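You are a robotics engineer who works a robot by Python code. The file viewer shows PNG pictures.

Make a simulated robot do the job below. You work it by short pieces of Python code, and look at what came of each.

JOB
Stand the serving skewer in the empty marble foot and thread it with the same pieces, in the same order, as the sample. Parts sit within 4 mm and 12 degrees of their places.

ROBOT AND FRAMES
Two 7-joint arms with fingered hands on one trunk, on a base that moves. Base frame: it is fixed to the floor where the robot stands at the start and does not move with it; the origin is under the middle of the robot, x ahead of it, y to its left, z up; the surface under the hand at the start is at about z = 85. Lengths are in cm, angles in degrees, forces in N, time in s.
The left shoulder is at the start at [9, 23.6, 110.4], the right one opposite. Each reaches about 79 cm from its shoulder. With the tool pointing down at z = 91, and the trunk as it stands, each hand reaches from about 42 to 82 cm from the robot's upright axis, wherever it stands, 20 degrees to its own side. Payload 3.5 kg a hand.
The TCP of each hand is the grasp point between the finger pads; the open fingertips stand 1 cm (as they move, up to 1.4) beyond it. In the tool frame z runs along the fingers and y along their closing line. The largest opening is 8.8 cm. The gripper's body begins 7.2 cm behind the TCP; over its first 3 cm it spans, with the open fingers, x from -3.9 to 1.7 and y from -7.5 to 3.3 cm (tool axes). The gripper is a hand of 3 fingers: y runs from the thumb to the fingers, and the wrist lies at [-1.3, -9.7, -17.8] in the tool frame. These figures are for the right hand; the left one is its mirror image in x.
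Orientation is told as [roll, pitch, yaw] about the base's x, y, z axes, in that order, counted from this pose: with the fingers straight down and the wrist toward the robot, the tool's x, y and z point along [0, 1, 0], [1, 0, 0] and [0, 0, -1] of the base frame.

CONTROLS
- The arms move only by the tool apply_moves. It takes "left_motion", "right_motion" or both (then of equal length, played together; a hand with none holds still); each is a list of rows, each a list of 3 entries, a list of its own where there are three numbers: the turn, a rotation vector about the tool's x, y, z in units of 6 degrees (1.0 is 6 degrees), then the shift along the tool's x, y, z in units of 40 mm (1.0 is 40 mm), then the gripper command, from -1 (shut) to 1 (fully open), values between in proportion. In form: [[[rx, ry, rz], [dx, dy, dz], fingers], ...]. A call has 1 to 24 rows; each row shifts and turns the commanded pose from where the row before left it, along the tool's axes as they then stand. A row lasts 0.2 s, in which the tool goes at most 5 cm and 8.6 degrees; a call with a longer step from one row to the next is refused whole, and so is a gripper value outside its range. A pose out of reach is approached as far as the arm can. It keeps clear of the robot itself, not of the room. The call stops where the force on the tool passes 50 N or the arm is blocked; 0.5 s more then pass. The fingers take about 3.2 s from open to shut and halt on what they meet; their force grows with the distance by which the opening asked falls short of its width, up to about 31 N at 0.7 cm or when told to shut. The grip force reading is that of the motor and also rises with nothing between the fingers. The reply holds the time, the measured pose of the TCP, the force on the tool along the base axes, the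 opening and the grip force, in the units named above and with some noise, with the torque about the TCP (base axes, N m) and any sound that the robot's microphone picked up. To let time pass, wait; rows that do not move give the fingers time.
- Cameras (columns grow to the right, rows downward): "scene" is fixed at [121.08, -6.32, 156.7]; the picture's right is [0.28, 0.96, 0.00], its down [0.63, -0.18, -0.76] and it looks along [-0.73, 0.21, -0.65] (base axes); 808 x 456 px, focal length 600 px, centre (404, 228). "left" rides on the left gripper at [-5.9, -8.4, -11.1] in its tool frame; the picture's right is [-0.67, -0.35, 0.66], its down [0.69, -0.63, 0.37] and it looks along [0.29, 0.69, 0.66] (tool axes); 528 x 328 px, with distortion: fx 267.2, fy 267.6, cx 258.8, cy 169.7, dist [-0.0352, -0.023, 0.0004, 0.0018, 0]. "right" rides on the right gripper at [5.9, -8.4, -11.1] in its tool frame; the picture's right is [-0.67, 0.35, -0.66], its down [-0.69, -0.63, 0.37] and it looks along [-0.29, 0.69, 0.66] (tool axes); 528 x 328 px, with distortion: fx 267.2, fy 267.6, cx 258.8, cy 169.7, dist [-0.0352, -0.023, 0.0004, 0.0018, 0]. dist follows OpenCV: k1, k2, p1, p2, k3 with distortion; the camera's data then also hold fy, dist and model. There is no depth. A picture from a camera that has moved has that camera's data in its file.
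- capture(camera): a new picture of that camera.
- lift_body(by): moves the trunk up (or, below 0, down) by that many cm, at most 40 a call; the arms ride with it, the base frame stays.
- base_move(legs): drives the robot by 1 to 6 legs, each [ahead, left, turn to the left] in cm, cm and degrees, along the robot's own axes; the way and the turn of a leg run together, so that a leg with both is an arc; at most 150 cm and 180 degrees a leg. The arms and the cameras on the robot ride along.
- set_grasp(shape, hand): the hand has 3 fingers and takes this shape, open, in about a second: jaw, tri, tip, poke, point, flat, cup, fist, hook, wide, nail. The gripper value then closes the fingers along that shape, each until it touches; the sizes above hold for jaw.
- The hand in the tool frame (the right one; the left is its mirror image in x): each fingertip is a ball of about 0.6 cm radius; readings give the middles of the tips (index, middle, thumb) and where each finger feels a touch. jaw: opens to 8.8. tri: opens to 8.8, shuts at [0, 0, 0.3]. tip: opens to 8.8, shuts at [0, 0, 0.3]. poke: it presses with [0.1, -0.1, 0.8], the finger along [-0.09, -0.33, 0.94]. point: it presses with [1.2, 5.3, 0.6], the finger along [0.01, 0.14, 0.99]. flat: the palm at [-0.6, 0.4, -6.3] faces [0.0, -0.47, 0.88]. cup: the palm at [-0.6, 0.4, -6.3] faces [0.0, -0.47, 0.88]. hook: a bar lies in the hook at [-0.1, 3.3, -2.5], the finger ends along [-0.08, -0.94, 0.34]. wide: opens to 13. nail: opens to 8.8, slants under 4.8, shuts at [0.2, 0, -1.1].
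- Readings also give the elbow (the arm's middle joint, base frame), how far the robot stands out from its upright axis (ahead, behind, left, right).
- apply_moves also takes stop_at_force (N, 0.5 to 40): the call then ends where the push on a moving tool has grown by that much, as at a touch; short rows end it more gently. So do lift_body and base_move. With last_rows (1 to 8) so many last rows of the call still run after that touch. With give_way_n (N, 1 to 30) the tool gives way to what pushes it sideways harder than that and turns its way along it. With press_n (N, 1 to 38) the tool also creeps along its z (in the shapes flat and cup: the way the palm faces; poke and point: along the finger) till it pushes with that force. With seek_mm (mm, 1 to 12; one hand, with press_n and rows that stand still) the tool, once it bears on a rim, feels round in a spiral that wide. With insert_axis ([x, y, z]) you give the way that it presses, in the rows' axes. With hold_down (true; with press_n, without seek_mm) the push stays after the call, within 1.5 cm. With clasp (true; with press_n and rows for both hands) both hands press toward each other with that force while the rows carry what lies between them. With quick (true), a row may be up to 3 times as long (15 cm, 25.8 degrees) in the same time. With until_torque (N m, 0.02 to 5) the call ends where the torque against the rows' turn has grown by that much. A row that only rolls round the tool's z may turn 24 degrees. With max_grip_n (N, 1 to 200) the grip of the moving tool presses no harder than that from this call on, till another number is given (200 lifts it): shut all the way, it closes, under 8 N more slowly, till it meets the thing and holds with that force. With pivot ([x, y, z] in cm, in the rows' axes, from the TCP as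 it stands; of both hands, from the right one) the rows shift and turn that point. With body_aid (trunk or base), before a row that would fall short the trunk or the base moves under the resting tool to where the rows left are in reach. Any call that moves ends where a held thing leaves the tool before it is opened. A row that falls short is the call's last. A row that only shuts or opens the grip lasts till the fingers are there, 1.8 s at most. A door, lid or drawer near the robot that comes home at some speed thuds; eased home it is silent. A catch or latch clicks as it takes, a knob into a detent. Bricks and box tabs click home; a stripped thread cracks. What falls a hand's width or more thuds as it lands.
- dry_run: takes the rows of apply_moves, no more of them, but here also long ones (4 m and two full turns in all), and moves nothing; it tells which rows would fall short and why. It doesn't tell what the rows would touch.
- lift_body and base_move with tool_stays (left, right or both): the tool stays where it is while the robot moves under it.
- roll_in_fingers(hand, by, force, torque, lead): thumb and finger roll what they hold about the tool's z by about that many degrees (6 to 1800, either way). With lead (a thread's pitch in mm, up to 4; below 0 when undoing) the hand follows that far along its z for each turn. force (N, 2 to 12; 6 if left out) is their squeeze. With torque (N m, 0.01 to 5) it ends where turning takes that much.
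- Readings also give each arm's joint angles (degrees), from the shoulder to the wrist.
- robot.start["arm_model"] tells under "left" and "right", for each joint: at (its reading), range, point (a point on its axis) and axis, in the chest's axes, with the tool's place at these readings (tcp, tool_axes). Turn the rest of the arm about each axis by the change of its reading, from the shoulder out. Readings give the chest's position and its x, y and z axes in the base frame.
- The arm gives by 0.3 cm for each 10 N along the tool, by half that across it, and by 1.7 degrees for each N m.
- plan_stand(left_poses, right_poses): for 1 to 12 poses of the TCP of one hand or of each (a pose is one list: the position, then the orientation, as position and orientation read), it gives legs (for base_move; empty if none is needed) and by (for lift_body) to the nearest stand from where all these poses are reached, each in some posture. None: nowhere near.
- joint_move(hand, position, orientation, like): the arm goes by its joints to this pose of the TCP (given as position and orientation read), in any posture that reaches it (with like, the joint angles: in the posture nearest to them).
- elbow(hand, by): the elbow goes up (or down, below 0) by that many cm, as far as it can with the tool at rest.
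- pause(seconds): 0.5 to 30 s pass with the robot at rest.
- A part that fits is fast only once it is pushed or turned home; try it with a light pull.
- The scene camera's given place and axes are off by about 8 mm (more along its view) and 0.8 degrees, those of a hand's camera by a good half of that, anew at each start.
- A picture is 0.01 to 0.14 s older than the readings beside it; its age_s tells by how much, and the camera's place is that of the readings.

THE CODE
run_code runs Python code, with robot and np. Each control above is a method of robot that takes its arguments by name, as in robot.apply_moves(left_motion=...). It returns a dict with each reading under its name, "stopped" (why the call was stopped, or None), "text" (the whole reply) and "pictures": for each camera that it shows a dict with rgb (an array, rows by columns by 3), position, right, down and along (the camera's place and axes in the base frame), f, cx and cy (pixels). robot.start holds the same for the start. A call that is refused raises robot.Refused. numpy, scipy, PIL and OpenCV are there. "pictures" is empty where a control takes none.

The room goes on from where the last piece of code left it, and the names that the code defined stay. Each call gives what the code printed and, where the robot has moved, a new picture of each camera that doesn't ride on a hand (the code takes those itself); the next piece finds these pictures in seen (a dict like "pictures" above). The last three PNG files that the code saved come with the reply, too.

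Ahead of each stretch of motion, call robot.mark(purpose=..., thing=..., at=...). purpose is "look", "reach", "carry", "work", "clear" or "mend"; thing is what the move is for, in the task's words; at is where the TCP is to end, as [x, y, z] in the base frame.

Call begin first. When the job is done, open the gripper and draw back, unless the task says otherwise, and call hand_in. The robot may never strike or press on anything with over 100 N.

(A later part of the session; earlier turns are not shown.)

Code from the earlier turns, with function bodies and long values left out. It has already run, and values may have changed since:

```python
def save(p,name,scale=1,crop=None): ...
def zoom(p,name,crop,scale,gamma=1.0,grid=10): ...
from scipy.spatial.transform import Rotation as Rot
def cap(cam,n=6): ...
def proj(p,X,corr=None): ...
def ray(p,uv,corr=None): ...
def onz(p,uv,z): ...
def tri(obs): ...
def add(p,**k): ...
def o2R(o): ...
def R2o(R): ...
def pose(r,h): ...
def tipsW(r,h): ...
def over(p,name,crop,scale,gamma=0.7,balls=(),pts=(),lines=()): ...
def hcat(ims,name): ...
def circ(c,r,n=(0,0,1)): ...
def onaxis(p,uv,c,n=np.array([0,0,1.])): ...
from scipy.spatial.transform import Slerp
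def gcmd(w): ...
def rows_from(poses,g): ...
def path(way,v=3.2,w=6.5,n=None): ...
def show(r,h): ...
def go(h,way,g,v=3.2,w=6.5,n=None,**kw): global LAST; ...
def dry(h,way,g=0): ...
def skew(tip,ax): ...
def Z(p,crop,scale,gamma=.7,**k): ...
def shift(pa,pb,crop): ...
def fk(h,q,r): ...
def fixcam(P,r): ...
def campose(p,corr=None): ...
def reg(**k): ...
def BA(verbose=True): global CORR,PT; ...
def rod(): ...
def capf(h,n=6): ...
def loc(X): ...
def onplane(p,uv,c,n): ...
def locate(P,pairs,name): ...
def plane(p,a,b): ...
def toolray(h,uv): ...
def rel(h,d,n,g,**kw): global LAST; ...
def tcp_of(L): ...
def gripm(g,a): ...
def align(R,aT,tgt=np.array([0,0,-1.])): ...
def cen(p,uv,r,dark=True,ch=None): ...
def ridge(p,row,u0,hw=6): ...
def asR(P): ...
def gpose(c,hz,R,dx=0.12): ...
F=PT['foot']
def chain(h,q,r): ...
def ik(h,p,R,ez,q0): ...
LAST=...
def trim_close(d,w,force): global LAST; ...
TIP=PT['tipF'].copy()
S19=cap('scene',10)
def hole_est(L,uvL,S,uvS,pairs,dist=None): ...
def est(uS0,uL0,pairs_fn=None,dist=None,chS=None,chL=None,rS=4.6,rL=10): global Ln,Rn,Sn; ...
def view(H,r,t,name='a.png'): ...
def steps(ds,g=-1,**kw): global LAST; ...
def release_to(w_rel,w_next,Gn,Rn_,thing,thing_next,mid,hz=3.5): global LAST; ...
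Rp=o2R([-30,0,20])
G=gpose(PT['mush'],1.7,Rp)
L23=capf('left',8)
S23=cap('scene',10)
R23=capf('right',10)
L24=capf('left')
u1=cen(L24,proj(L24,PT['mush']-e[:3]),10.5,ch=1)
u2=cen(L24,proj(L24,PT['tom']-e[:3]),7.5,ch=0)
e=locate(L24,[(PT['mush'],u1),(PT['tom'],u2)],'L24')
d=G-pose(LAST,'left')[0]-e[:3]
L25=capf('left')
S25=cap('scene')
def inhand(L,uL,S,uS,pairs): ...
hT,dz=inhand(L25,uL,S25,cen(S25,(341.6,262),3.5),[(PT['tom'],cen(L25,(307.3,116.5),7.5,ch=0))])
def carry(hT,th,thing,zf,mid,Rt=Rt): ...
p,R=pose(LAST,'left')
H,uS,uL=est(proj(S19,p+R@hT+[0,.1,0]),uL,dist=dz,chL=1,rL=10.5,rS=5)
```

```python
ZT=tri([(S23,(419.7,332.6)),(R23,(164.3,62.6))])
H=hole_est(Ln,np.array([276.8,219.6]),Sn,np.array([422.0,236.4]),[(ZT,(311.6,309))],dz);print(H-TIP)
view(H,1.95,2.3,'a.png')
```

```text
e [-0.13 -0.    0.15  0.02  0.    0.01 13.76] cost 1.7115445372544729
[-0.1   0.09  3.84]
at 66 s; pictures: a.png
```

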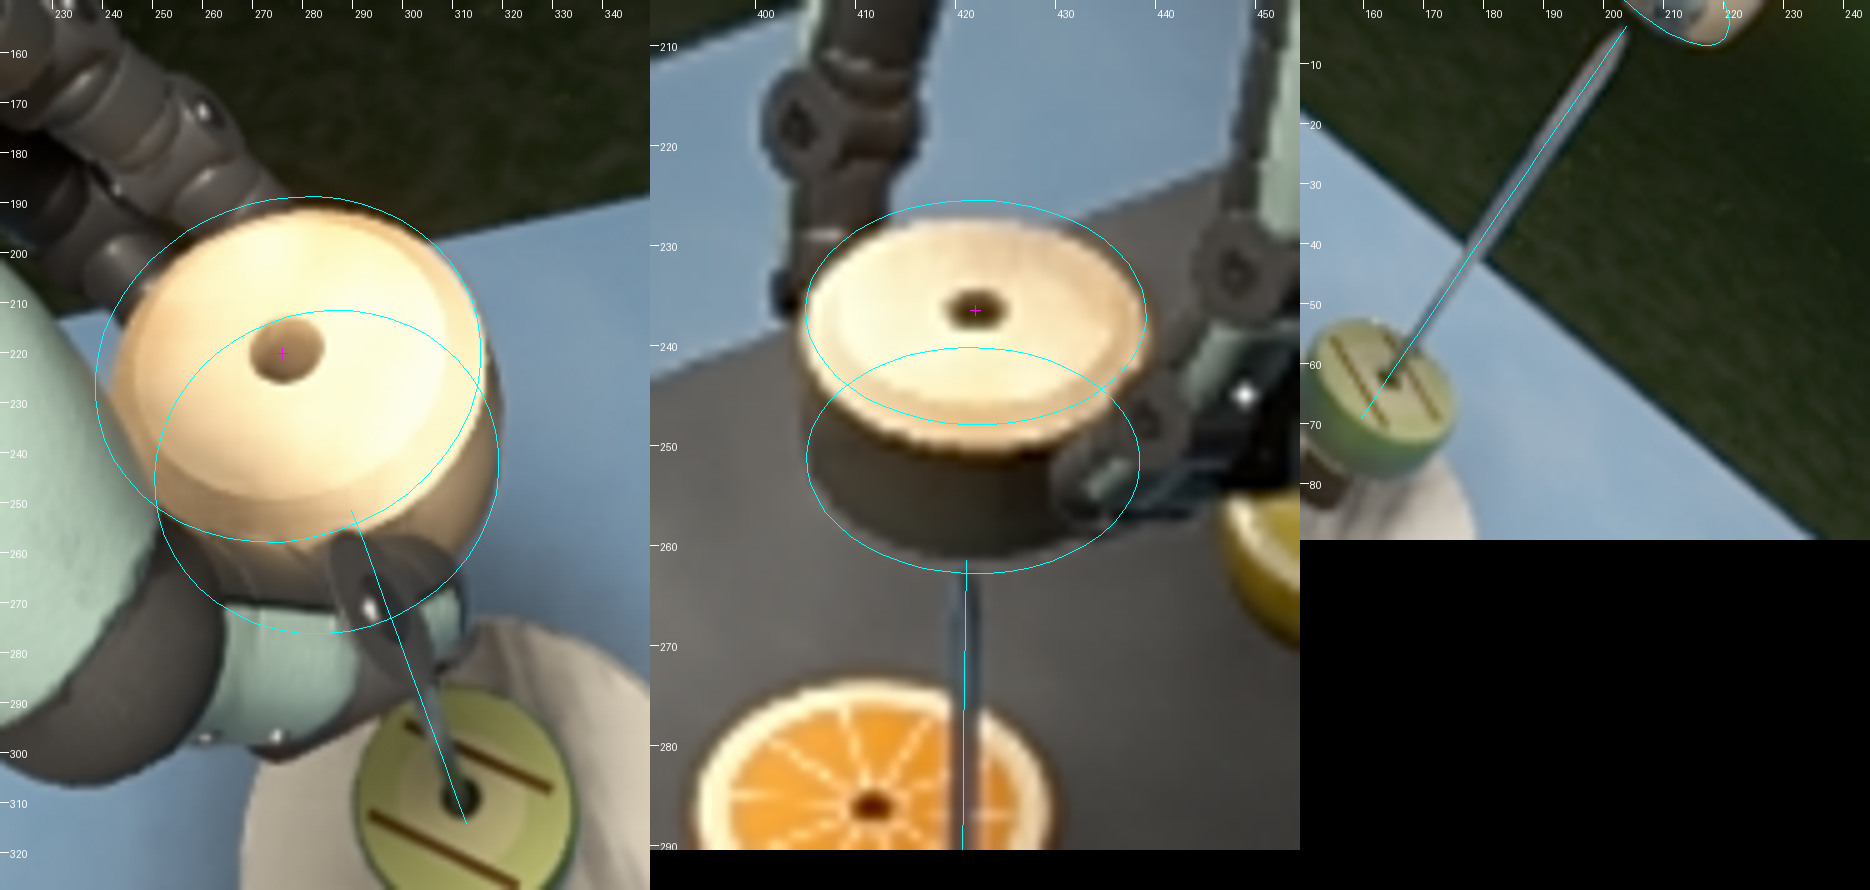

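```python
r27=steps([[0.03,-0.07,-0.4]]+[[0,0,-0.48]]*10,stop_at_force=2.5)
def look(v0=240,name='b.png'):
    global Ln,Sn,Rn
    Ln=capf('left',8);Sn=cap('scene',10);Rn=capf('right',8)
    hcat([Z(Ln,(210,130,350,328),5,.9),Z(Sn,(390,v0,455,v0+95),10,.8),Z(Rn,(135,0,230,110),6,.6)],name)
look()
```

```text
stopped: None t 68.9
{'position': [72.53, 10.58, 105.2], 'orientation': [-29.8, 0.0, 30.1], 'ft_force': [0.0, -0.3, -0.9], 'ft_torque': [0.01, 0.01, 0.0], 'grip_width': 3.16, 'finger_force': 7.2, 'shape': 'jaw', 'fingertips': [[-0.48, 1.98, 0.44], [1.01, 1.86, 0.22], [0.04, -2.64, 0.17]], 'touch': [[-0.49, 1.73, 0.37], [0.81, 1.58, 0.44], [0.06, -2.2, 0.33]], 'joint angles': [89.3, 38.1, -42.6, 70.8, 72.7, -93.0, 111.1], 'elbow': [38.28, 31.65, 109.55]}
{"left joints allow a turn about the tool's z of": [100.0, -50.0], 'trunk travel left (down, up)': [-18.1, 27.3], 'robot x, y, heading': [0.09, 0.11, -0.2], 'chest position': [3.34, 0.01, 110.16]}
at 69 s; pictures: scene, b.png
```

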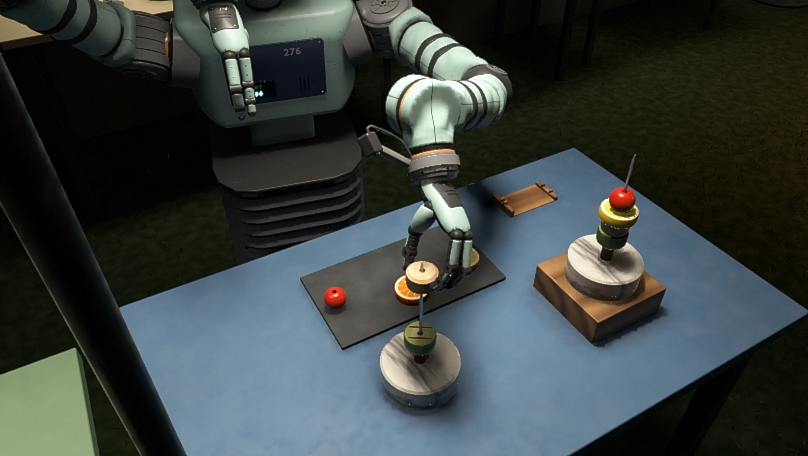

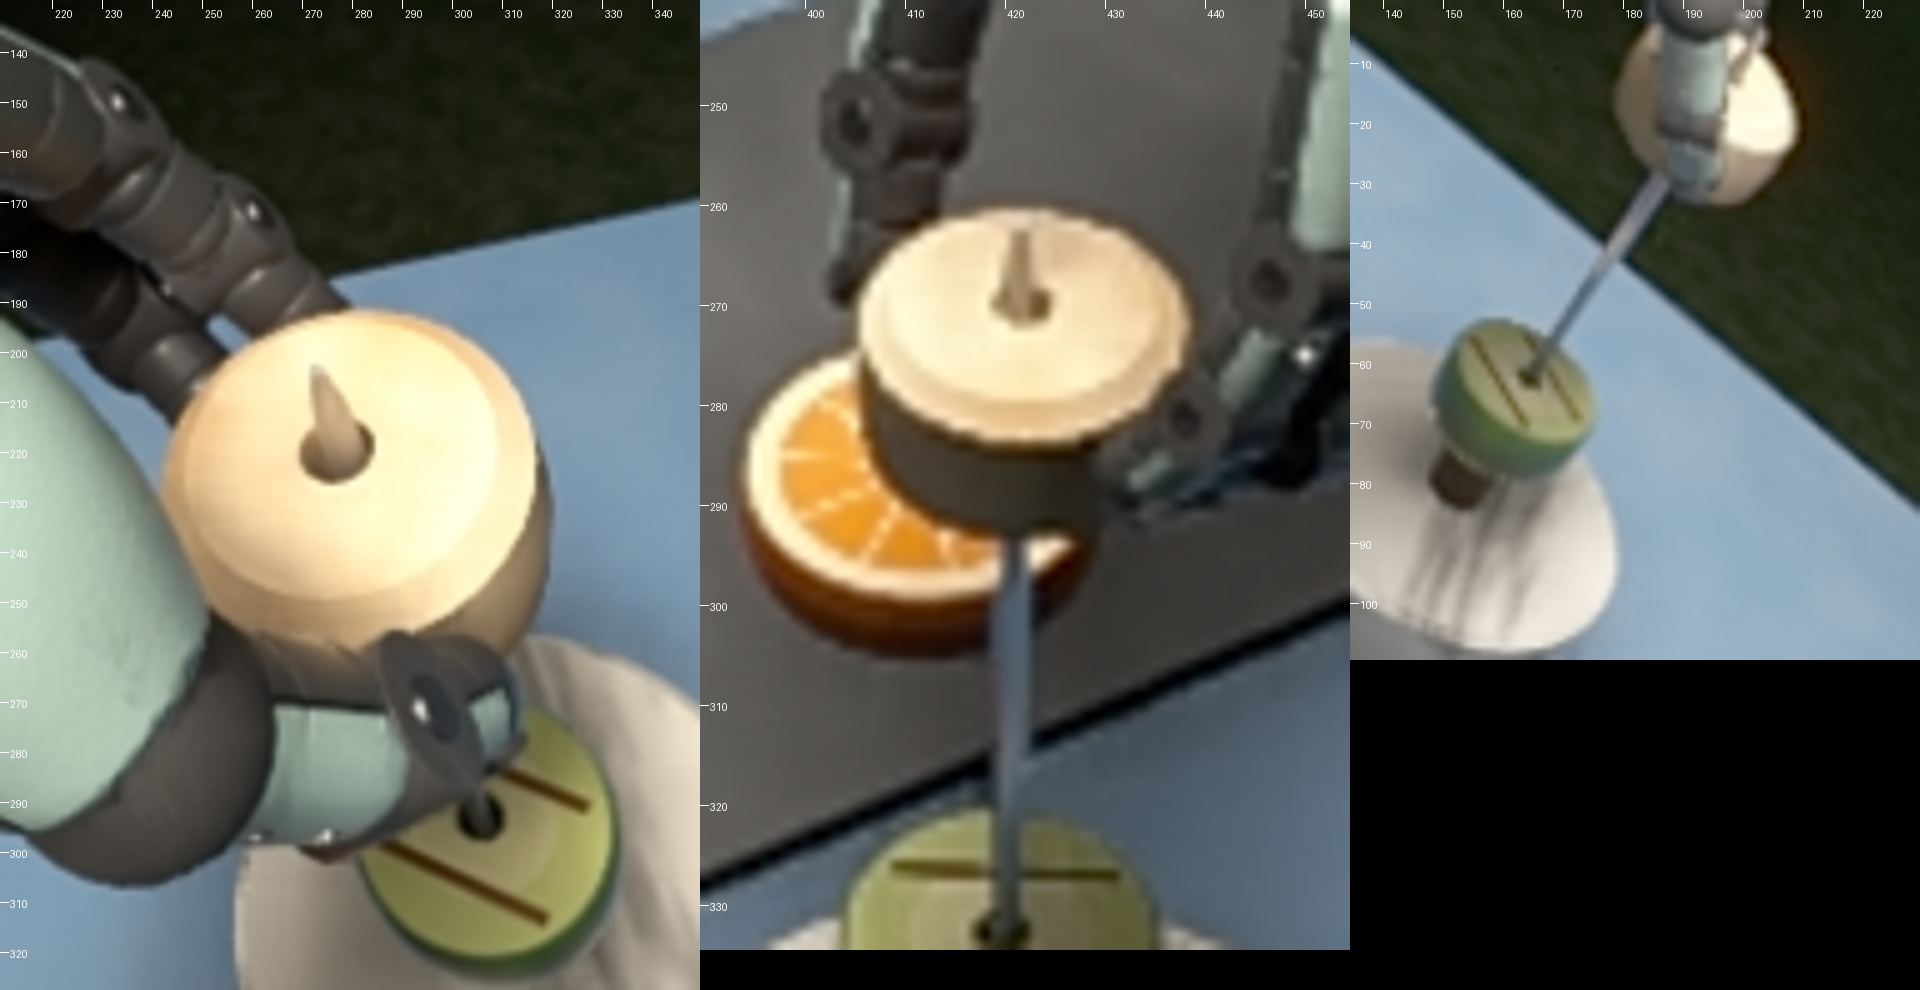

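```python
r28=steps([[0,-0.04,-0.5]]*2+[[0,0,-0.5]]*15+[[0,0,-0.35],[0,0,-0.2]],stop_at_force=4)
look(280)
```

```text
stopped: None t 73.2
{'position': [72.59, 10.38, 96.11], 'orientation': [-29.8, 0.0, 30.1], 'ft_force': [-0.7, 0.3, 0.8], 'ft_torque': [0.0, 0.0, 0.0], 'grip_width': 3.17, 'finger_force': 7.0, 'shape': 'jaw', 'fingertips': [[-0.45, 2.06, 0.34], [1.01, 1.89, 0.38], [0.0, -2.72, 0.24]], 'touch': [[-0.47, 1.75, 0.33], [0.74, 1.61, 0.33], [0.01, -2.25, 0.29]], 'joint angles': [80.1, 36.7, -45.1, 73.5, 63.2, -84.0, 111.5], 'elbow': [37.32, 32.1, 104.38]}
{"left joints allow a turn about the tool's z of": [100.0, -60.0], 'trunk travel left (down, up)': [-18.1, 27.3], 'robot x, y, heading': [0.09, 0.11, -0.2], 'chest position': [3.33, 0.02, 110.16]}
at 73 s; pictures: scene, b.png
```

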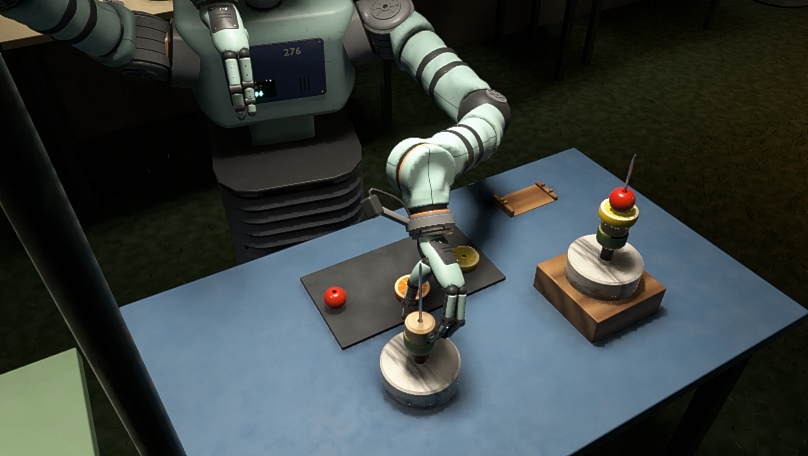

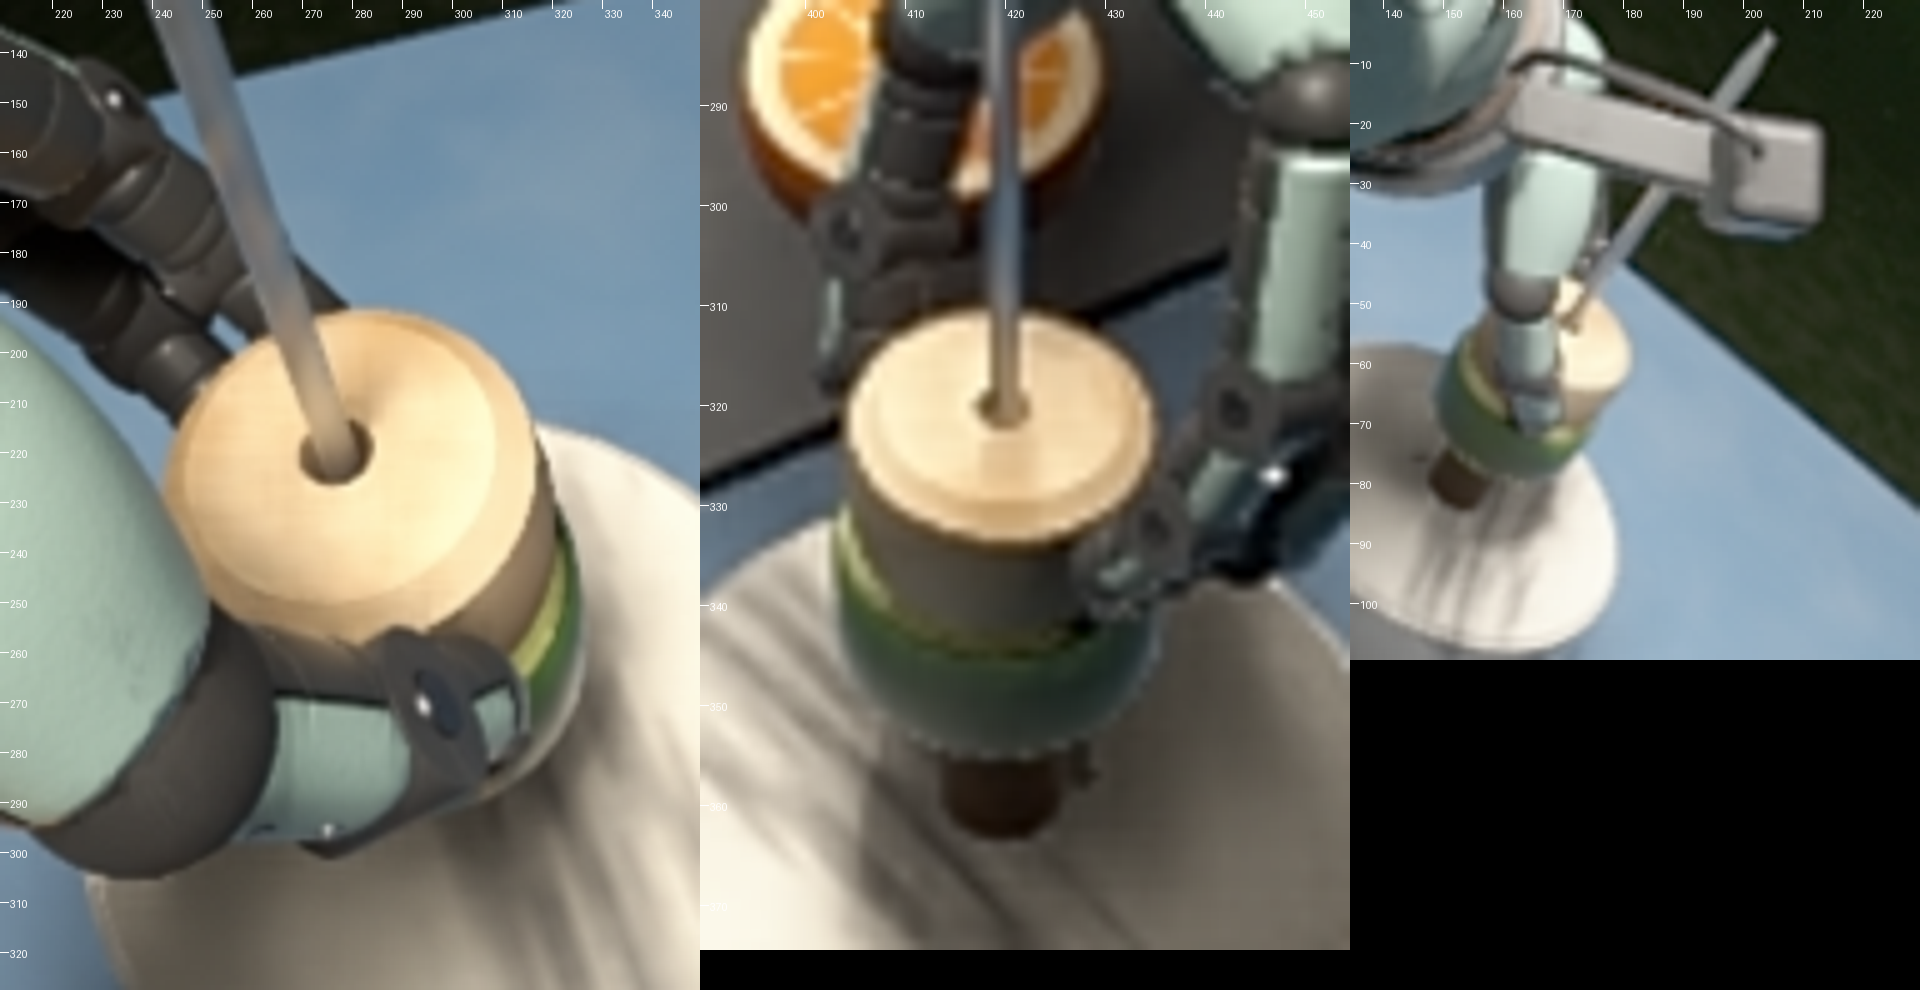

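```python
Rp=o2R([-22,0,22]);G=gpose(PT['lemon'],1.36,Rp);print(G)
r29=release_to(5.4,6.9,G,Rp,'mushroom','lemon slice',(62,19,96),hz=3.0)
L29=capf('left',8);S29=cap('scene',10);R29=capf('right',10)
Z(L29,(0,0,528,328),3,.9,pts=[PT[k] for k in('lemon','orange','C','p1','p2','p4')]).save('a.png')
hcat([Z(S29,(390,245,450,375),8,.8,pts=[TIP]),Z(R29,(130,0,220,110),9,.8,pts=[TIP])],'b.png')
```

```text
[52.75 23.97 87.16]
opened 5.5 None None
stopped: None t 77.3
{'position': [52.69, 23.86, 90.35], 'orientation': [-21.8, -0.3, 22.1], 'ft_force': [0.0, -0.4, 0.4], 'ft_torque': [0.02, -0.01, 0.04], 'grip_width': 7.1, 'finger_force': 0.0, 'shape': 'jaw', 'fingertips': [[-0.54, 3.95, 0.48], [0.93, 4.16, 0.38], [0.04, -4.08, 0.29]], 'joint angles': [48.8, 73.9, -36.6, 125.0, 69.8, -83.7, 116.0], 'elbow': [22.8, 50.15, 104.23]}
{"left joints allow a turn about the tool's z of": [40.0, -40.0], 'trunk travel left (down, up)': [-18.1, 27.3], 'robot x, y, heading': [0.09, 0.11, -0.2], 'chest position': [3.39, 0.03, 110.02]}
target [52.75 23.97 90.16] [-22.   0.  22.]
at 77 s; pictures: scene, a.png, b.png
```

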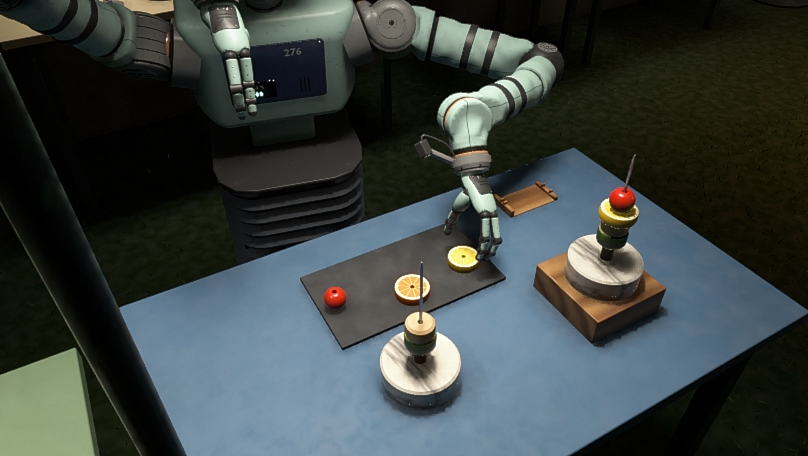

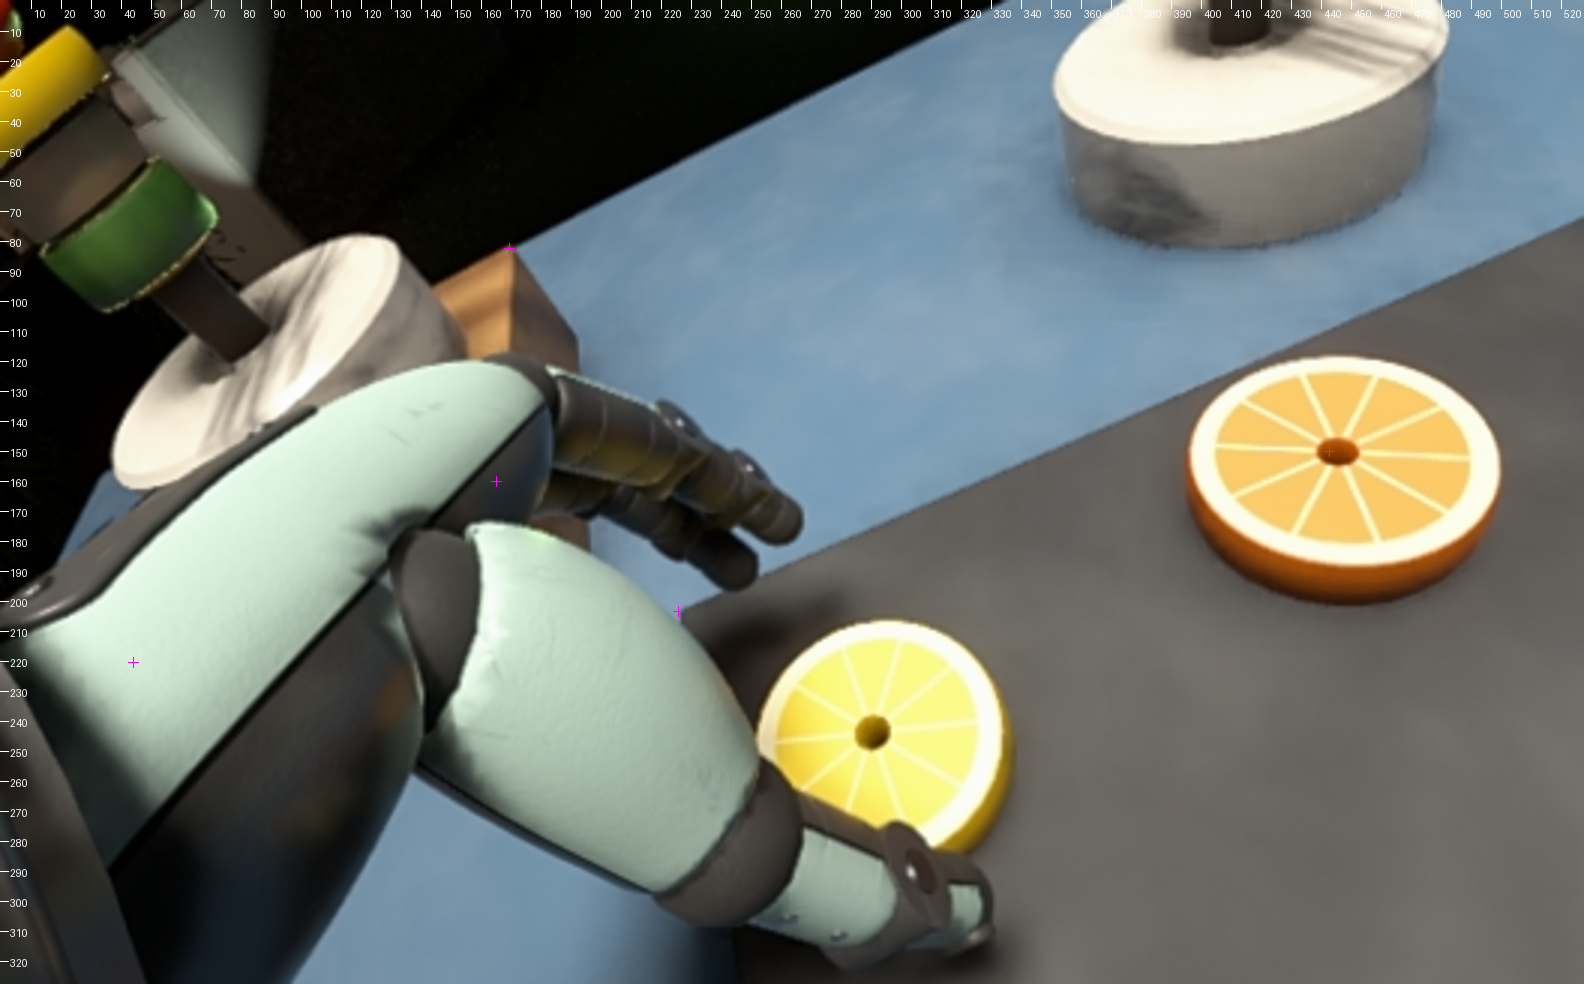

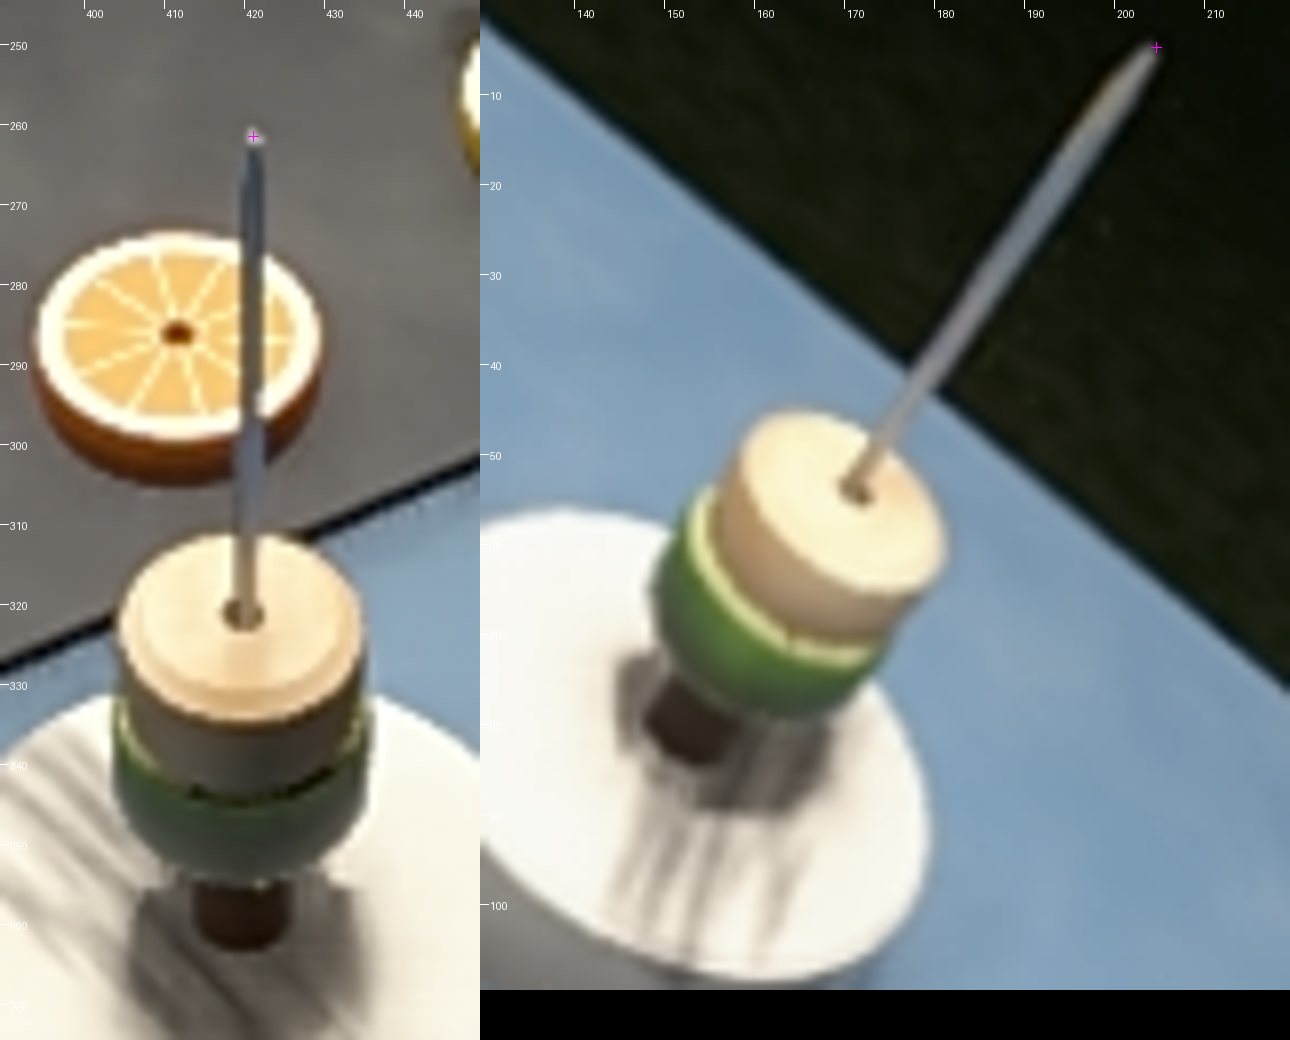

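```python
MT=tri([(S29,(419.8,321.2)),(R29,(171.3,54))]);print('mush top',MT-F)
e=locate(L29,[(PT['lemon'],(290.5,243.5)),(PT['orange'],(445.3,150)),(PT['C'],(226.3,203)),(PT['p2'],(169.8,81.8))],'L29')
r30=go('left',[(G-e[:3],Rp)],gcmd(6.9),v=1.0,stop_at_force=3)
L30=capf('left');S30=cap('scene')
u1=cen(L30,proj(L30,PT['lemon']-e[:3]),10,ch=0);u2=cen(L30,proj(L30,PT['orange']-e[:3]),11,ch=1);print(u1,u2)
e=locate(L30,[(PT['lemon'],u1),(PT['orange'],u2)],'L30')
d=G-pose(LAST,'left')[0]-e[:3];print(d,tipsW(r30,'left')+e[:3]-PT['lemon'])
hcat([Z(L30,(200,60,528,328),3,.9,pts=[PT[k] for k in('lemon','orange')]),Z(S30,(430,215,515,295),10,.8,balls=[(x+e[:3],.55) for x in tipsW(r30,'left')])],'a.png')
```

```text
mush top [ 0.01 -0.11  7.8 ]
L29 [ 0.06  0.12 -0.06 -0.03  0.    0.06] 0.27530123473522394
stopped: stopped in row 5 (left hand): the force on the tool changed by as much as was asked; the commanded pose now lies on the row's line, as far along as the tool got t 79.5
{'position': [52.79, 23.84, 87.16], 'orientation': [-22.4, 0.3, 22.2], 'ft_force': [-0.4, -0.4, -0.4], 'ft_torque': [-0.02, 0.03, 0.01], 'grip_width': 7.05, 'finger_force': 0.2, 'shape': 'jaw', 'fingertips': [[-0.54, 3.95, 0.48], [0.92, 4.03, 0.41], [0.04, -4.08, 0.29]], 'joint angles': [45.4, 71.8, -37.7, 123.4, 64.5, -80.3, 114.8], 'elbow': [22.56, 50.11, 102.45]}
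{"left joints allow a turn about the tool's z of": [40.0, -40.0], 'trunk travel left (down, up)': [-18.0, 27.4], 'robot x, y, heading': [0.09, 0.11, -0.2], 'chest position': [3.41, 0.03, 110.01], 'stopped in row 5 (left hand)': "the force on the tool changed by as much as was asked; the commanded pose now lies on the row's line, as far along as the tool got"}
target [52.69 23.85 87.22] [-22.   0.  22.]
[275.79 224.27] [453.35 117.3 ]
L30 [ 0.08  0.16  0.16  0.07 -0.02 -0.05] 0.24062423160324897
[-0.12 -0.03 -0.16] [[ 4.03  0.91 -0.33]
 [ 3.58  2.21 -0.82]
 [-3.64 -1.56 -0.33]]
at 79 s; pictures: scene, a.png
```

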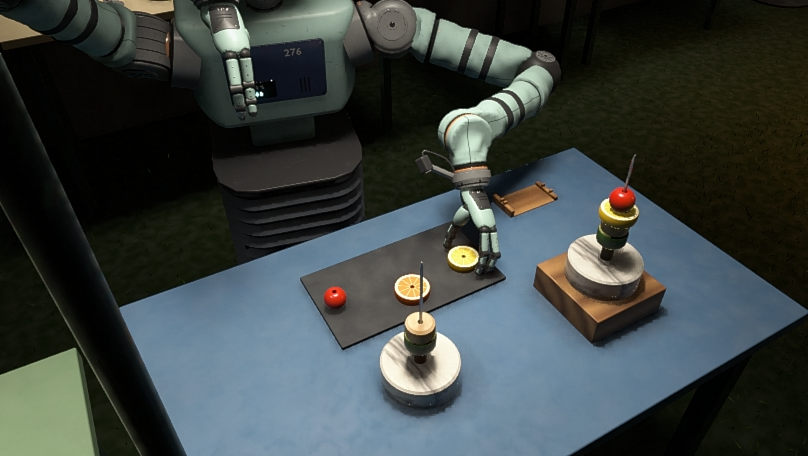

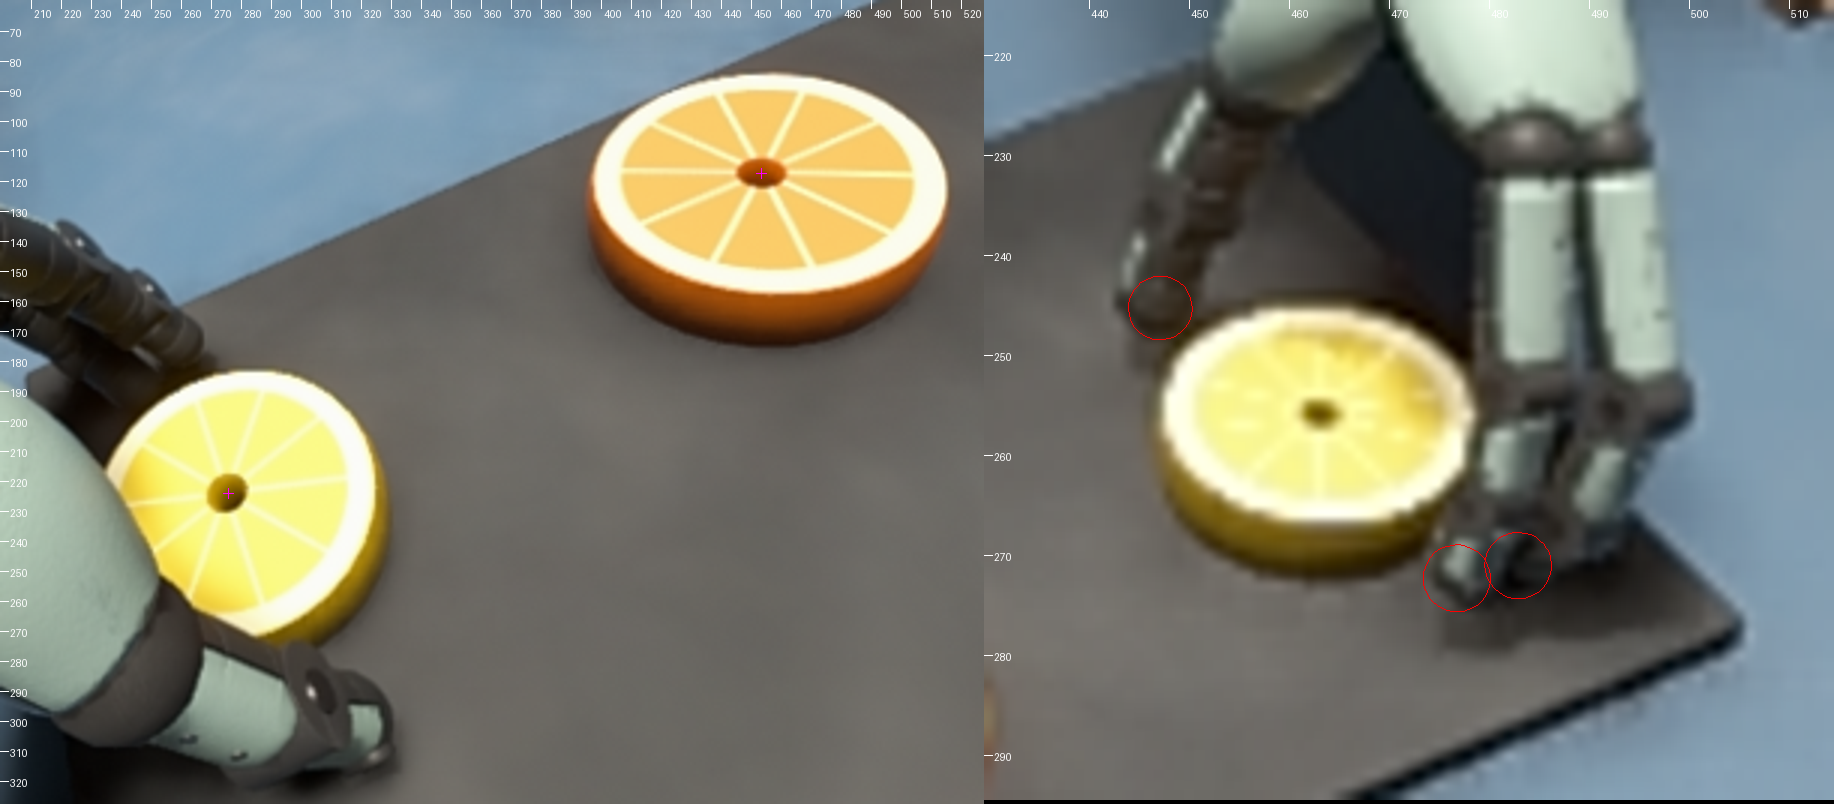

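```python
r31=trim_close(np.zeros(3),6.9,7)
L31=capf('left');S31=cap('scene')
hcat([Z(L31,(200,60,528,328),3,.9),Z(S31,(430,215,515,295),10,.8)],'a.png')
```

```text
trim [0. 0. 0.]
stopped: None t 81.5
{'position': [52.66, 23.95, 87.36], 'orientation': [-22.4, 0.3, 22.2], 'ft_force': [0.0, 0.2, 0.0], 'mean force': [0.04, 0.11, 0.12], 'ft_torque': [-0.03, -0.02, 0.02], 'grip_width': 4.71, 'finger_force': 6.7, 'shape': 'jaw', 'fingertips': [[-0.46, 2.77, 0.32], [0.89, 2.65, 0.26], [0.02, -3.27, 0.16]], 'touch': [[-0.28, 2.42, 0.4], [0.84, 2.29, 0.28], [0.17, -2.76, 0.34]], 'joint angles': [45.3, 71.9, -37.6, 123.5, 64.6, -80.3, 114.9], 'elbow': [22.32, 49.83, 102.53]}
{"left joints allow a turn about the tool's z of": [40.0, -40.0], 'trunk travel left (down, up)': [-18.0, 27.4], 'robot x, y, heading': [0.09, 0.11, -0.2], 'chest position': [3.4, 0.03, 110.02]}
at 81 s; pictures: scene, a.png
```

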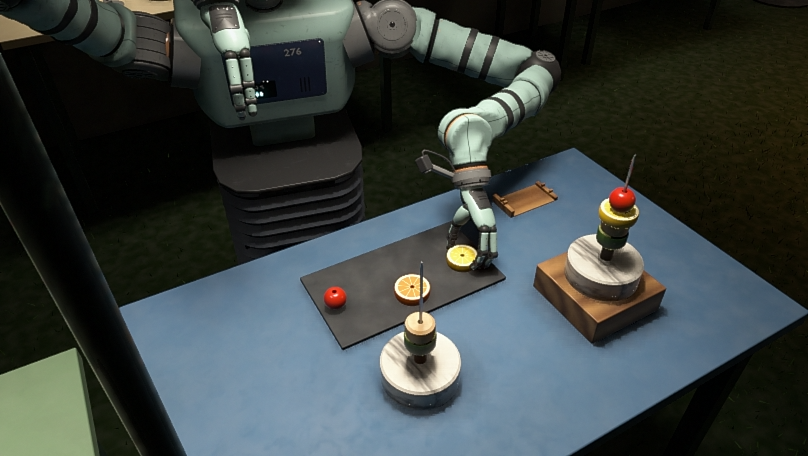

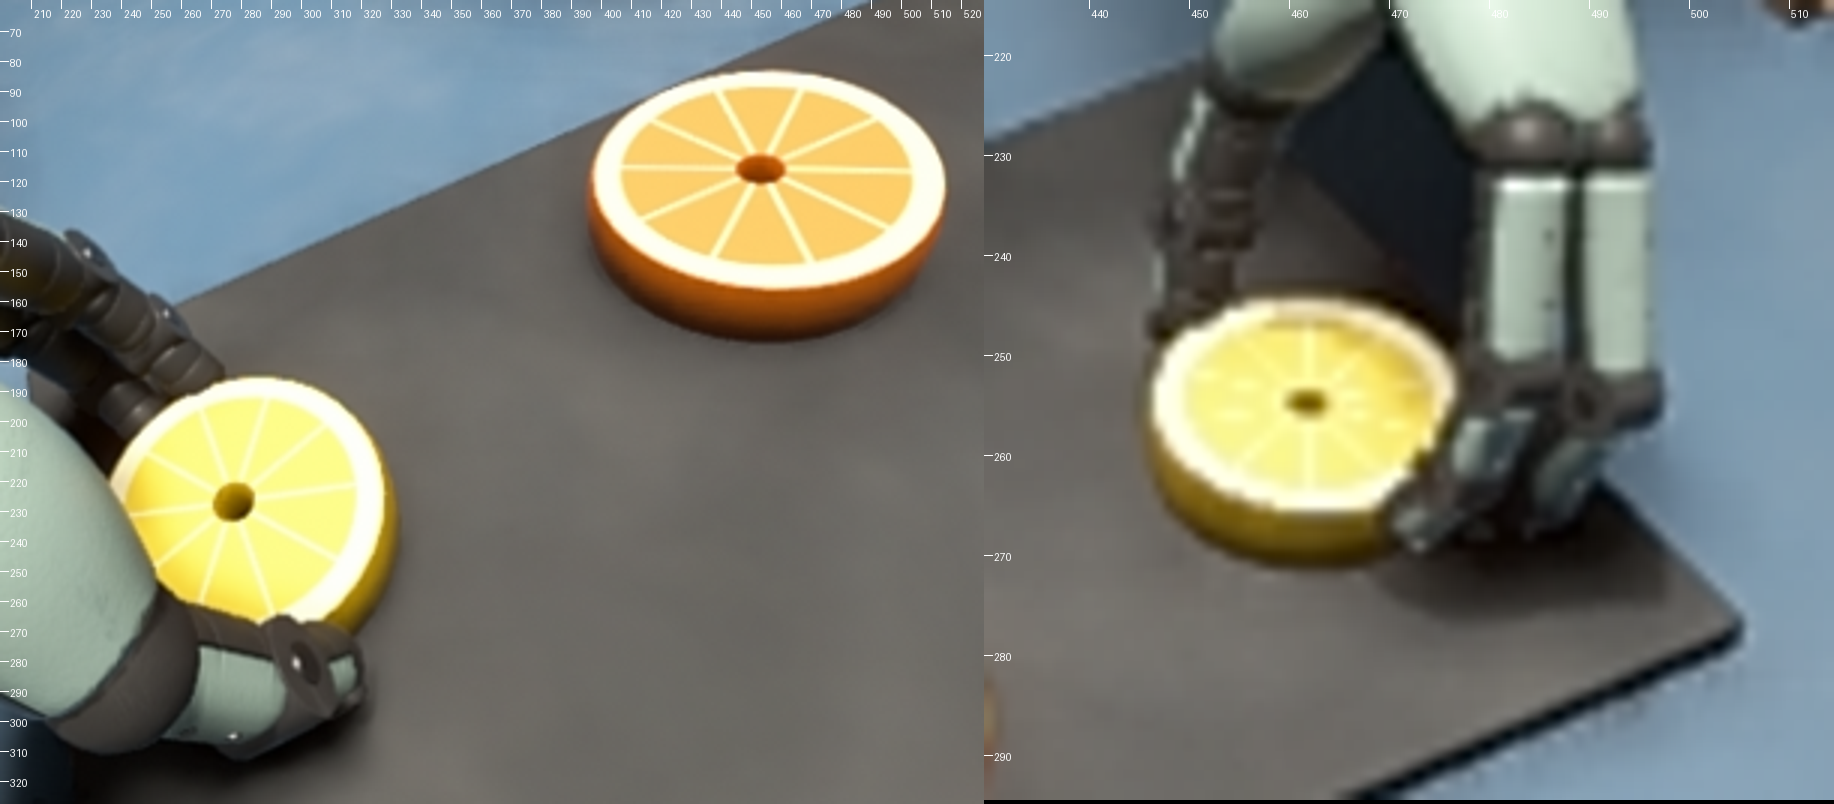

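```python
uL=np.array([277.5,226.7])
hT,dz=inhand(L31,uL,S31,np.array([461.8,254.7]),[(PT['orange'],(453.1,115.8))])
Rl=o2R([-22.4,0.3,30])
r32=carry(hT,1.5,'lemon slice',MT[2]+1.45,(60.5,18,107),Rl)
look(205)
```

```text
ih [ 0.05  0.1  -0.01  0.02 -0.01  0.02] 0.05278470191700535
hole [52.41 23.87 87.4 ] 14.458078286793068 [-0.05 -0.33 -0.04]
stopped: None t 84.7
{'position': [72.67, 9.9, 109.94], 'orientation': [-22.0, 0.2, 29.6], 'ft_force': [-0.1, 0.3, -0.8], 'ft_torque': [0.02, 0.03, 0.02], 'grip_width': 4.7, 'finger_force': 6.7, 'shape': 'jaw', 'fingertips': [[-0.46, 2.77, 0.32], [0.89, 2.65, 0.26], [0.02, -3.27, 0.16]], 'touch': [[-0.34, 2.4, 0.4], [0.88, 2.32, 0.3], [0.04, -2.76, 0.24]], 'joint angles': [101.5, 34.6, -47.2, 57.7, 81.2, -100.8, 106.4], 'elbow': [38.79, 27.68, 114.92]}
{"left joints allow a turn about the tool's z of": [90.0, -30.0], 'trunk travel left (down, up)': [-18.0, 27.4], 'robot x, y, heading': [0.09, 0.11, -0.2], 'chest position': [3.4, 0.05, 110.06]}
target [ 72.47  10.32 110.24] [-22.4   0.3  30. ]
at 85 s; pictures: scene, b.png
```

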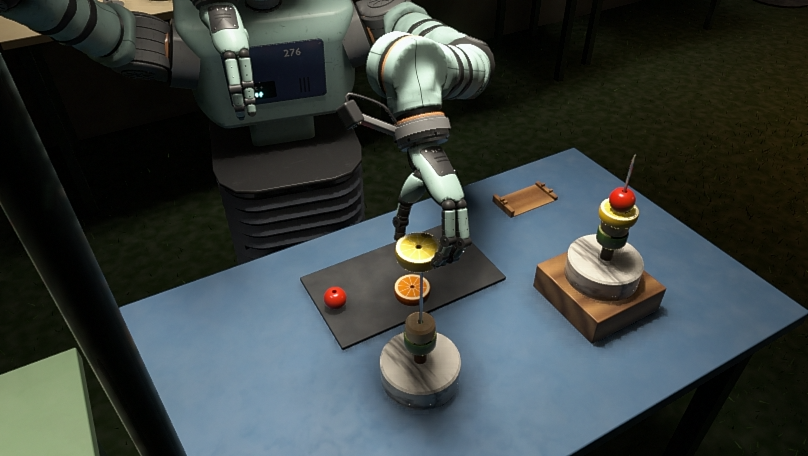

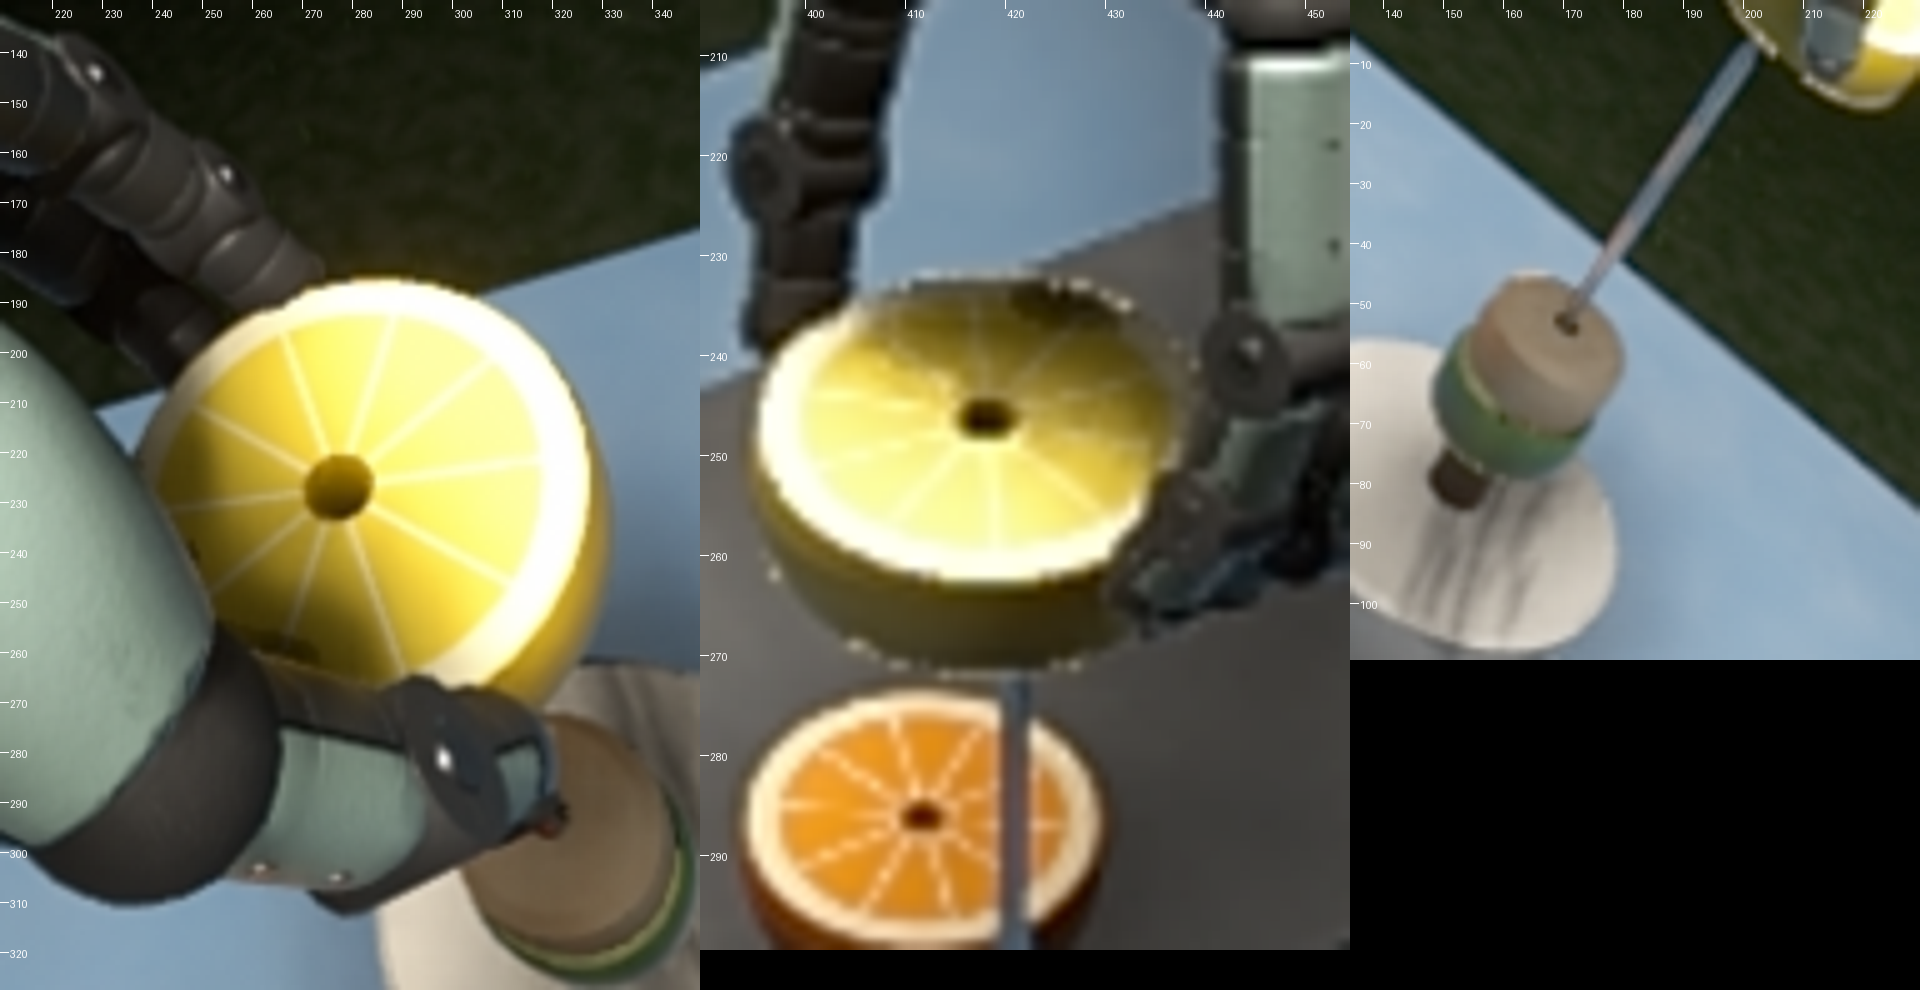

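```python
H=hole_est(Ln,np.array([277.3,226.9]),Sn,np.array([418.1,246.2]),[(MT,(318.8,292.7))],dz);print(H-TIP)
d=TIP-H;d[2]=-(H[2]-TIP[2]-1.5-0.35);print(d)
r33=steps([d/2]*2)
look(205)
uS=cen(Sn,proj(Sn,H+d),4.6,ch=0);H2=hole_est(Ln,np.array([277.3,226.9]),Sn,uS,[],dz);print(uS,H2-TIP)
```

```text
e [-0.02  0.02  0.21 -0.03 -0.05  0.   14.39] cost 2.230647038005218
[ 0.15 -0.47  2.67]
[-0.15  0.47 -0.82]
stopped: None t 85.5
{'position': [72.54, 10.39, 109.28], 'orientation': [-22.2, 0.1, 29.6], 'ft_force': [-0.5, -0.2, 0.4], 'ft_torque': [0.02, -0.05, -0.01], 'grip_width': 4.7, 'finger_force': 6.7, 'shape': 'jaw', 'fingertips': [[-0.46, 2.77, 0.32], [0.89, 2.65, 0.26], [0.02, -3.27, 0.16]], 'touch': [[-0.36, 2.37, 0.47], [0.94, 2.37, 0.38], [0.08, -2.8, 0.3]], 'joint angles': [99.8, 36.1, -47.1, 60.7, 80.8, -100.5, 107.2], 'elbow': [39.16, 28.8, 114.23]}
{"left joints allow a turn about the tool's z of": [90.0, -30.0], 'trunk travel left (down, up)': [-18.0, 27.4], 'robot x, y, heading': [0.09, 0.11, -0.2], 'chest position': [3.4, 0.07, 110.06]}
e [-0.15  0.19  0.22  0.06  0.01  0.03 14.39] cost 3.9533543537878773
[422.94 247.69] [-0.12  0.22  2.03]
at 86 s; pictures: scene, b.png
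```

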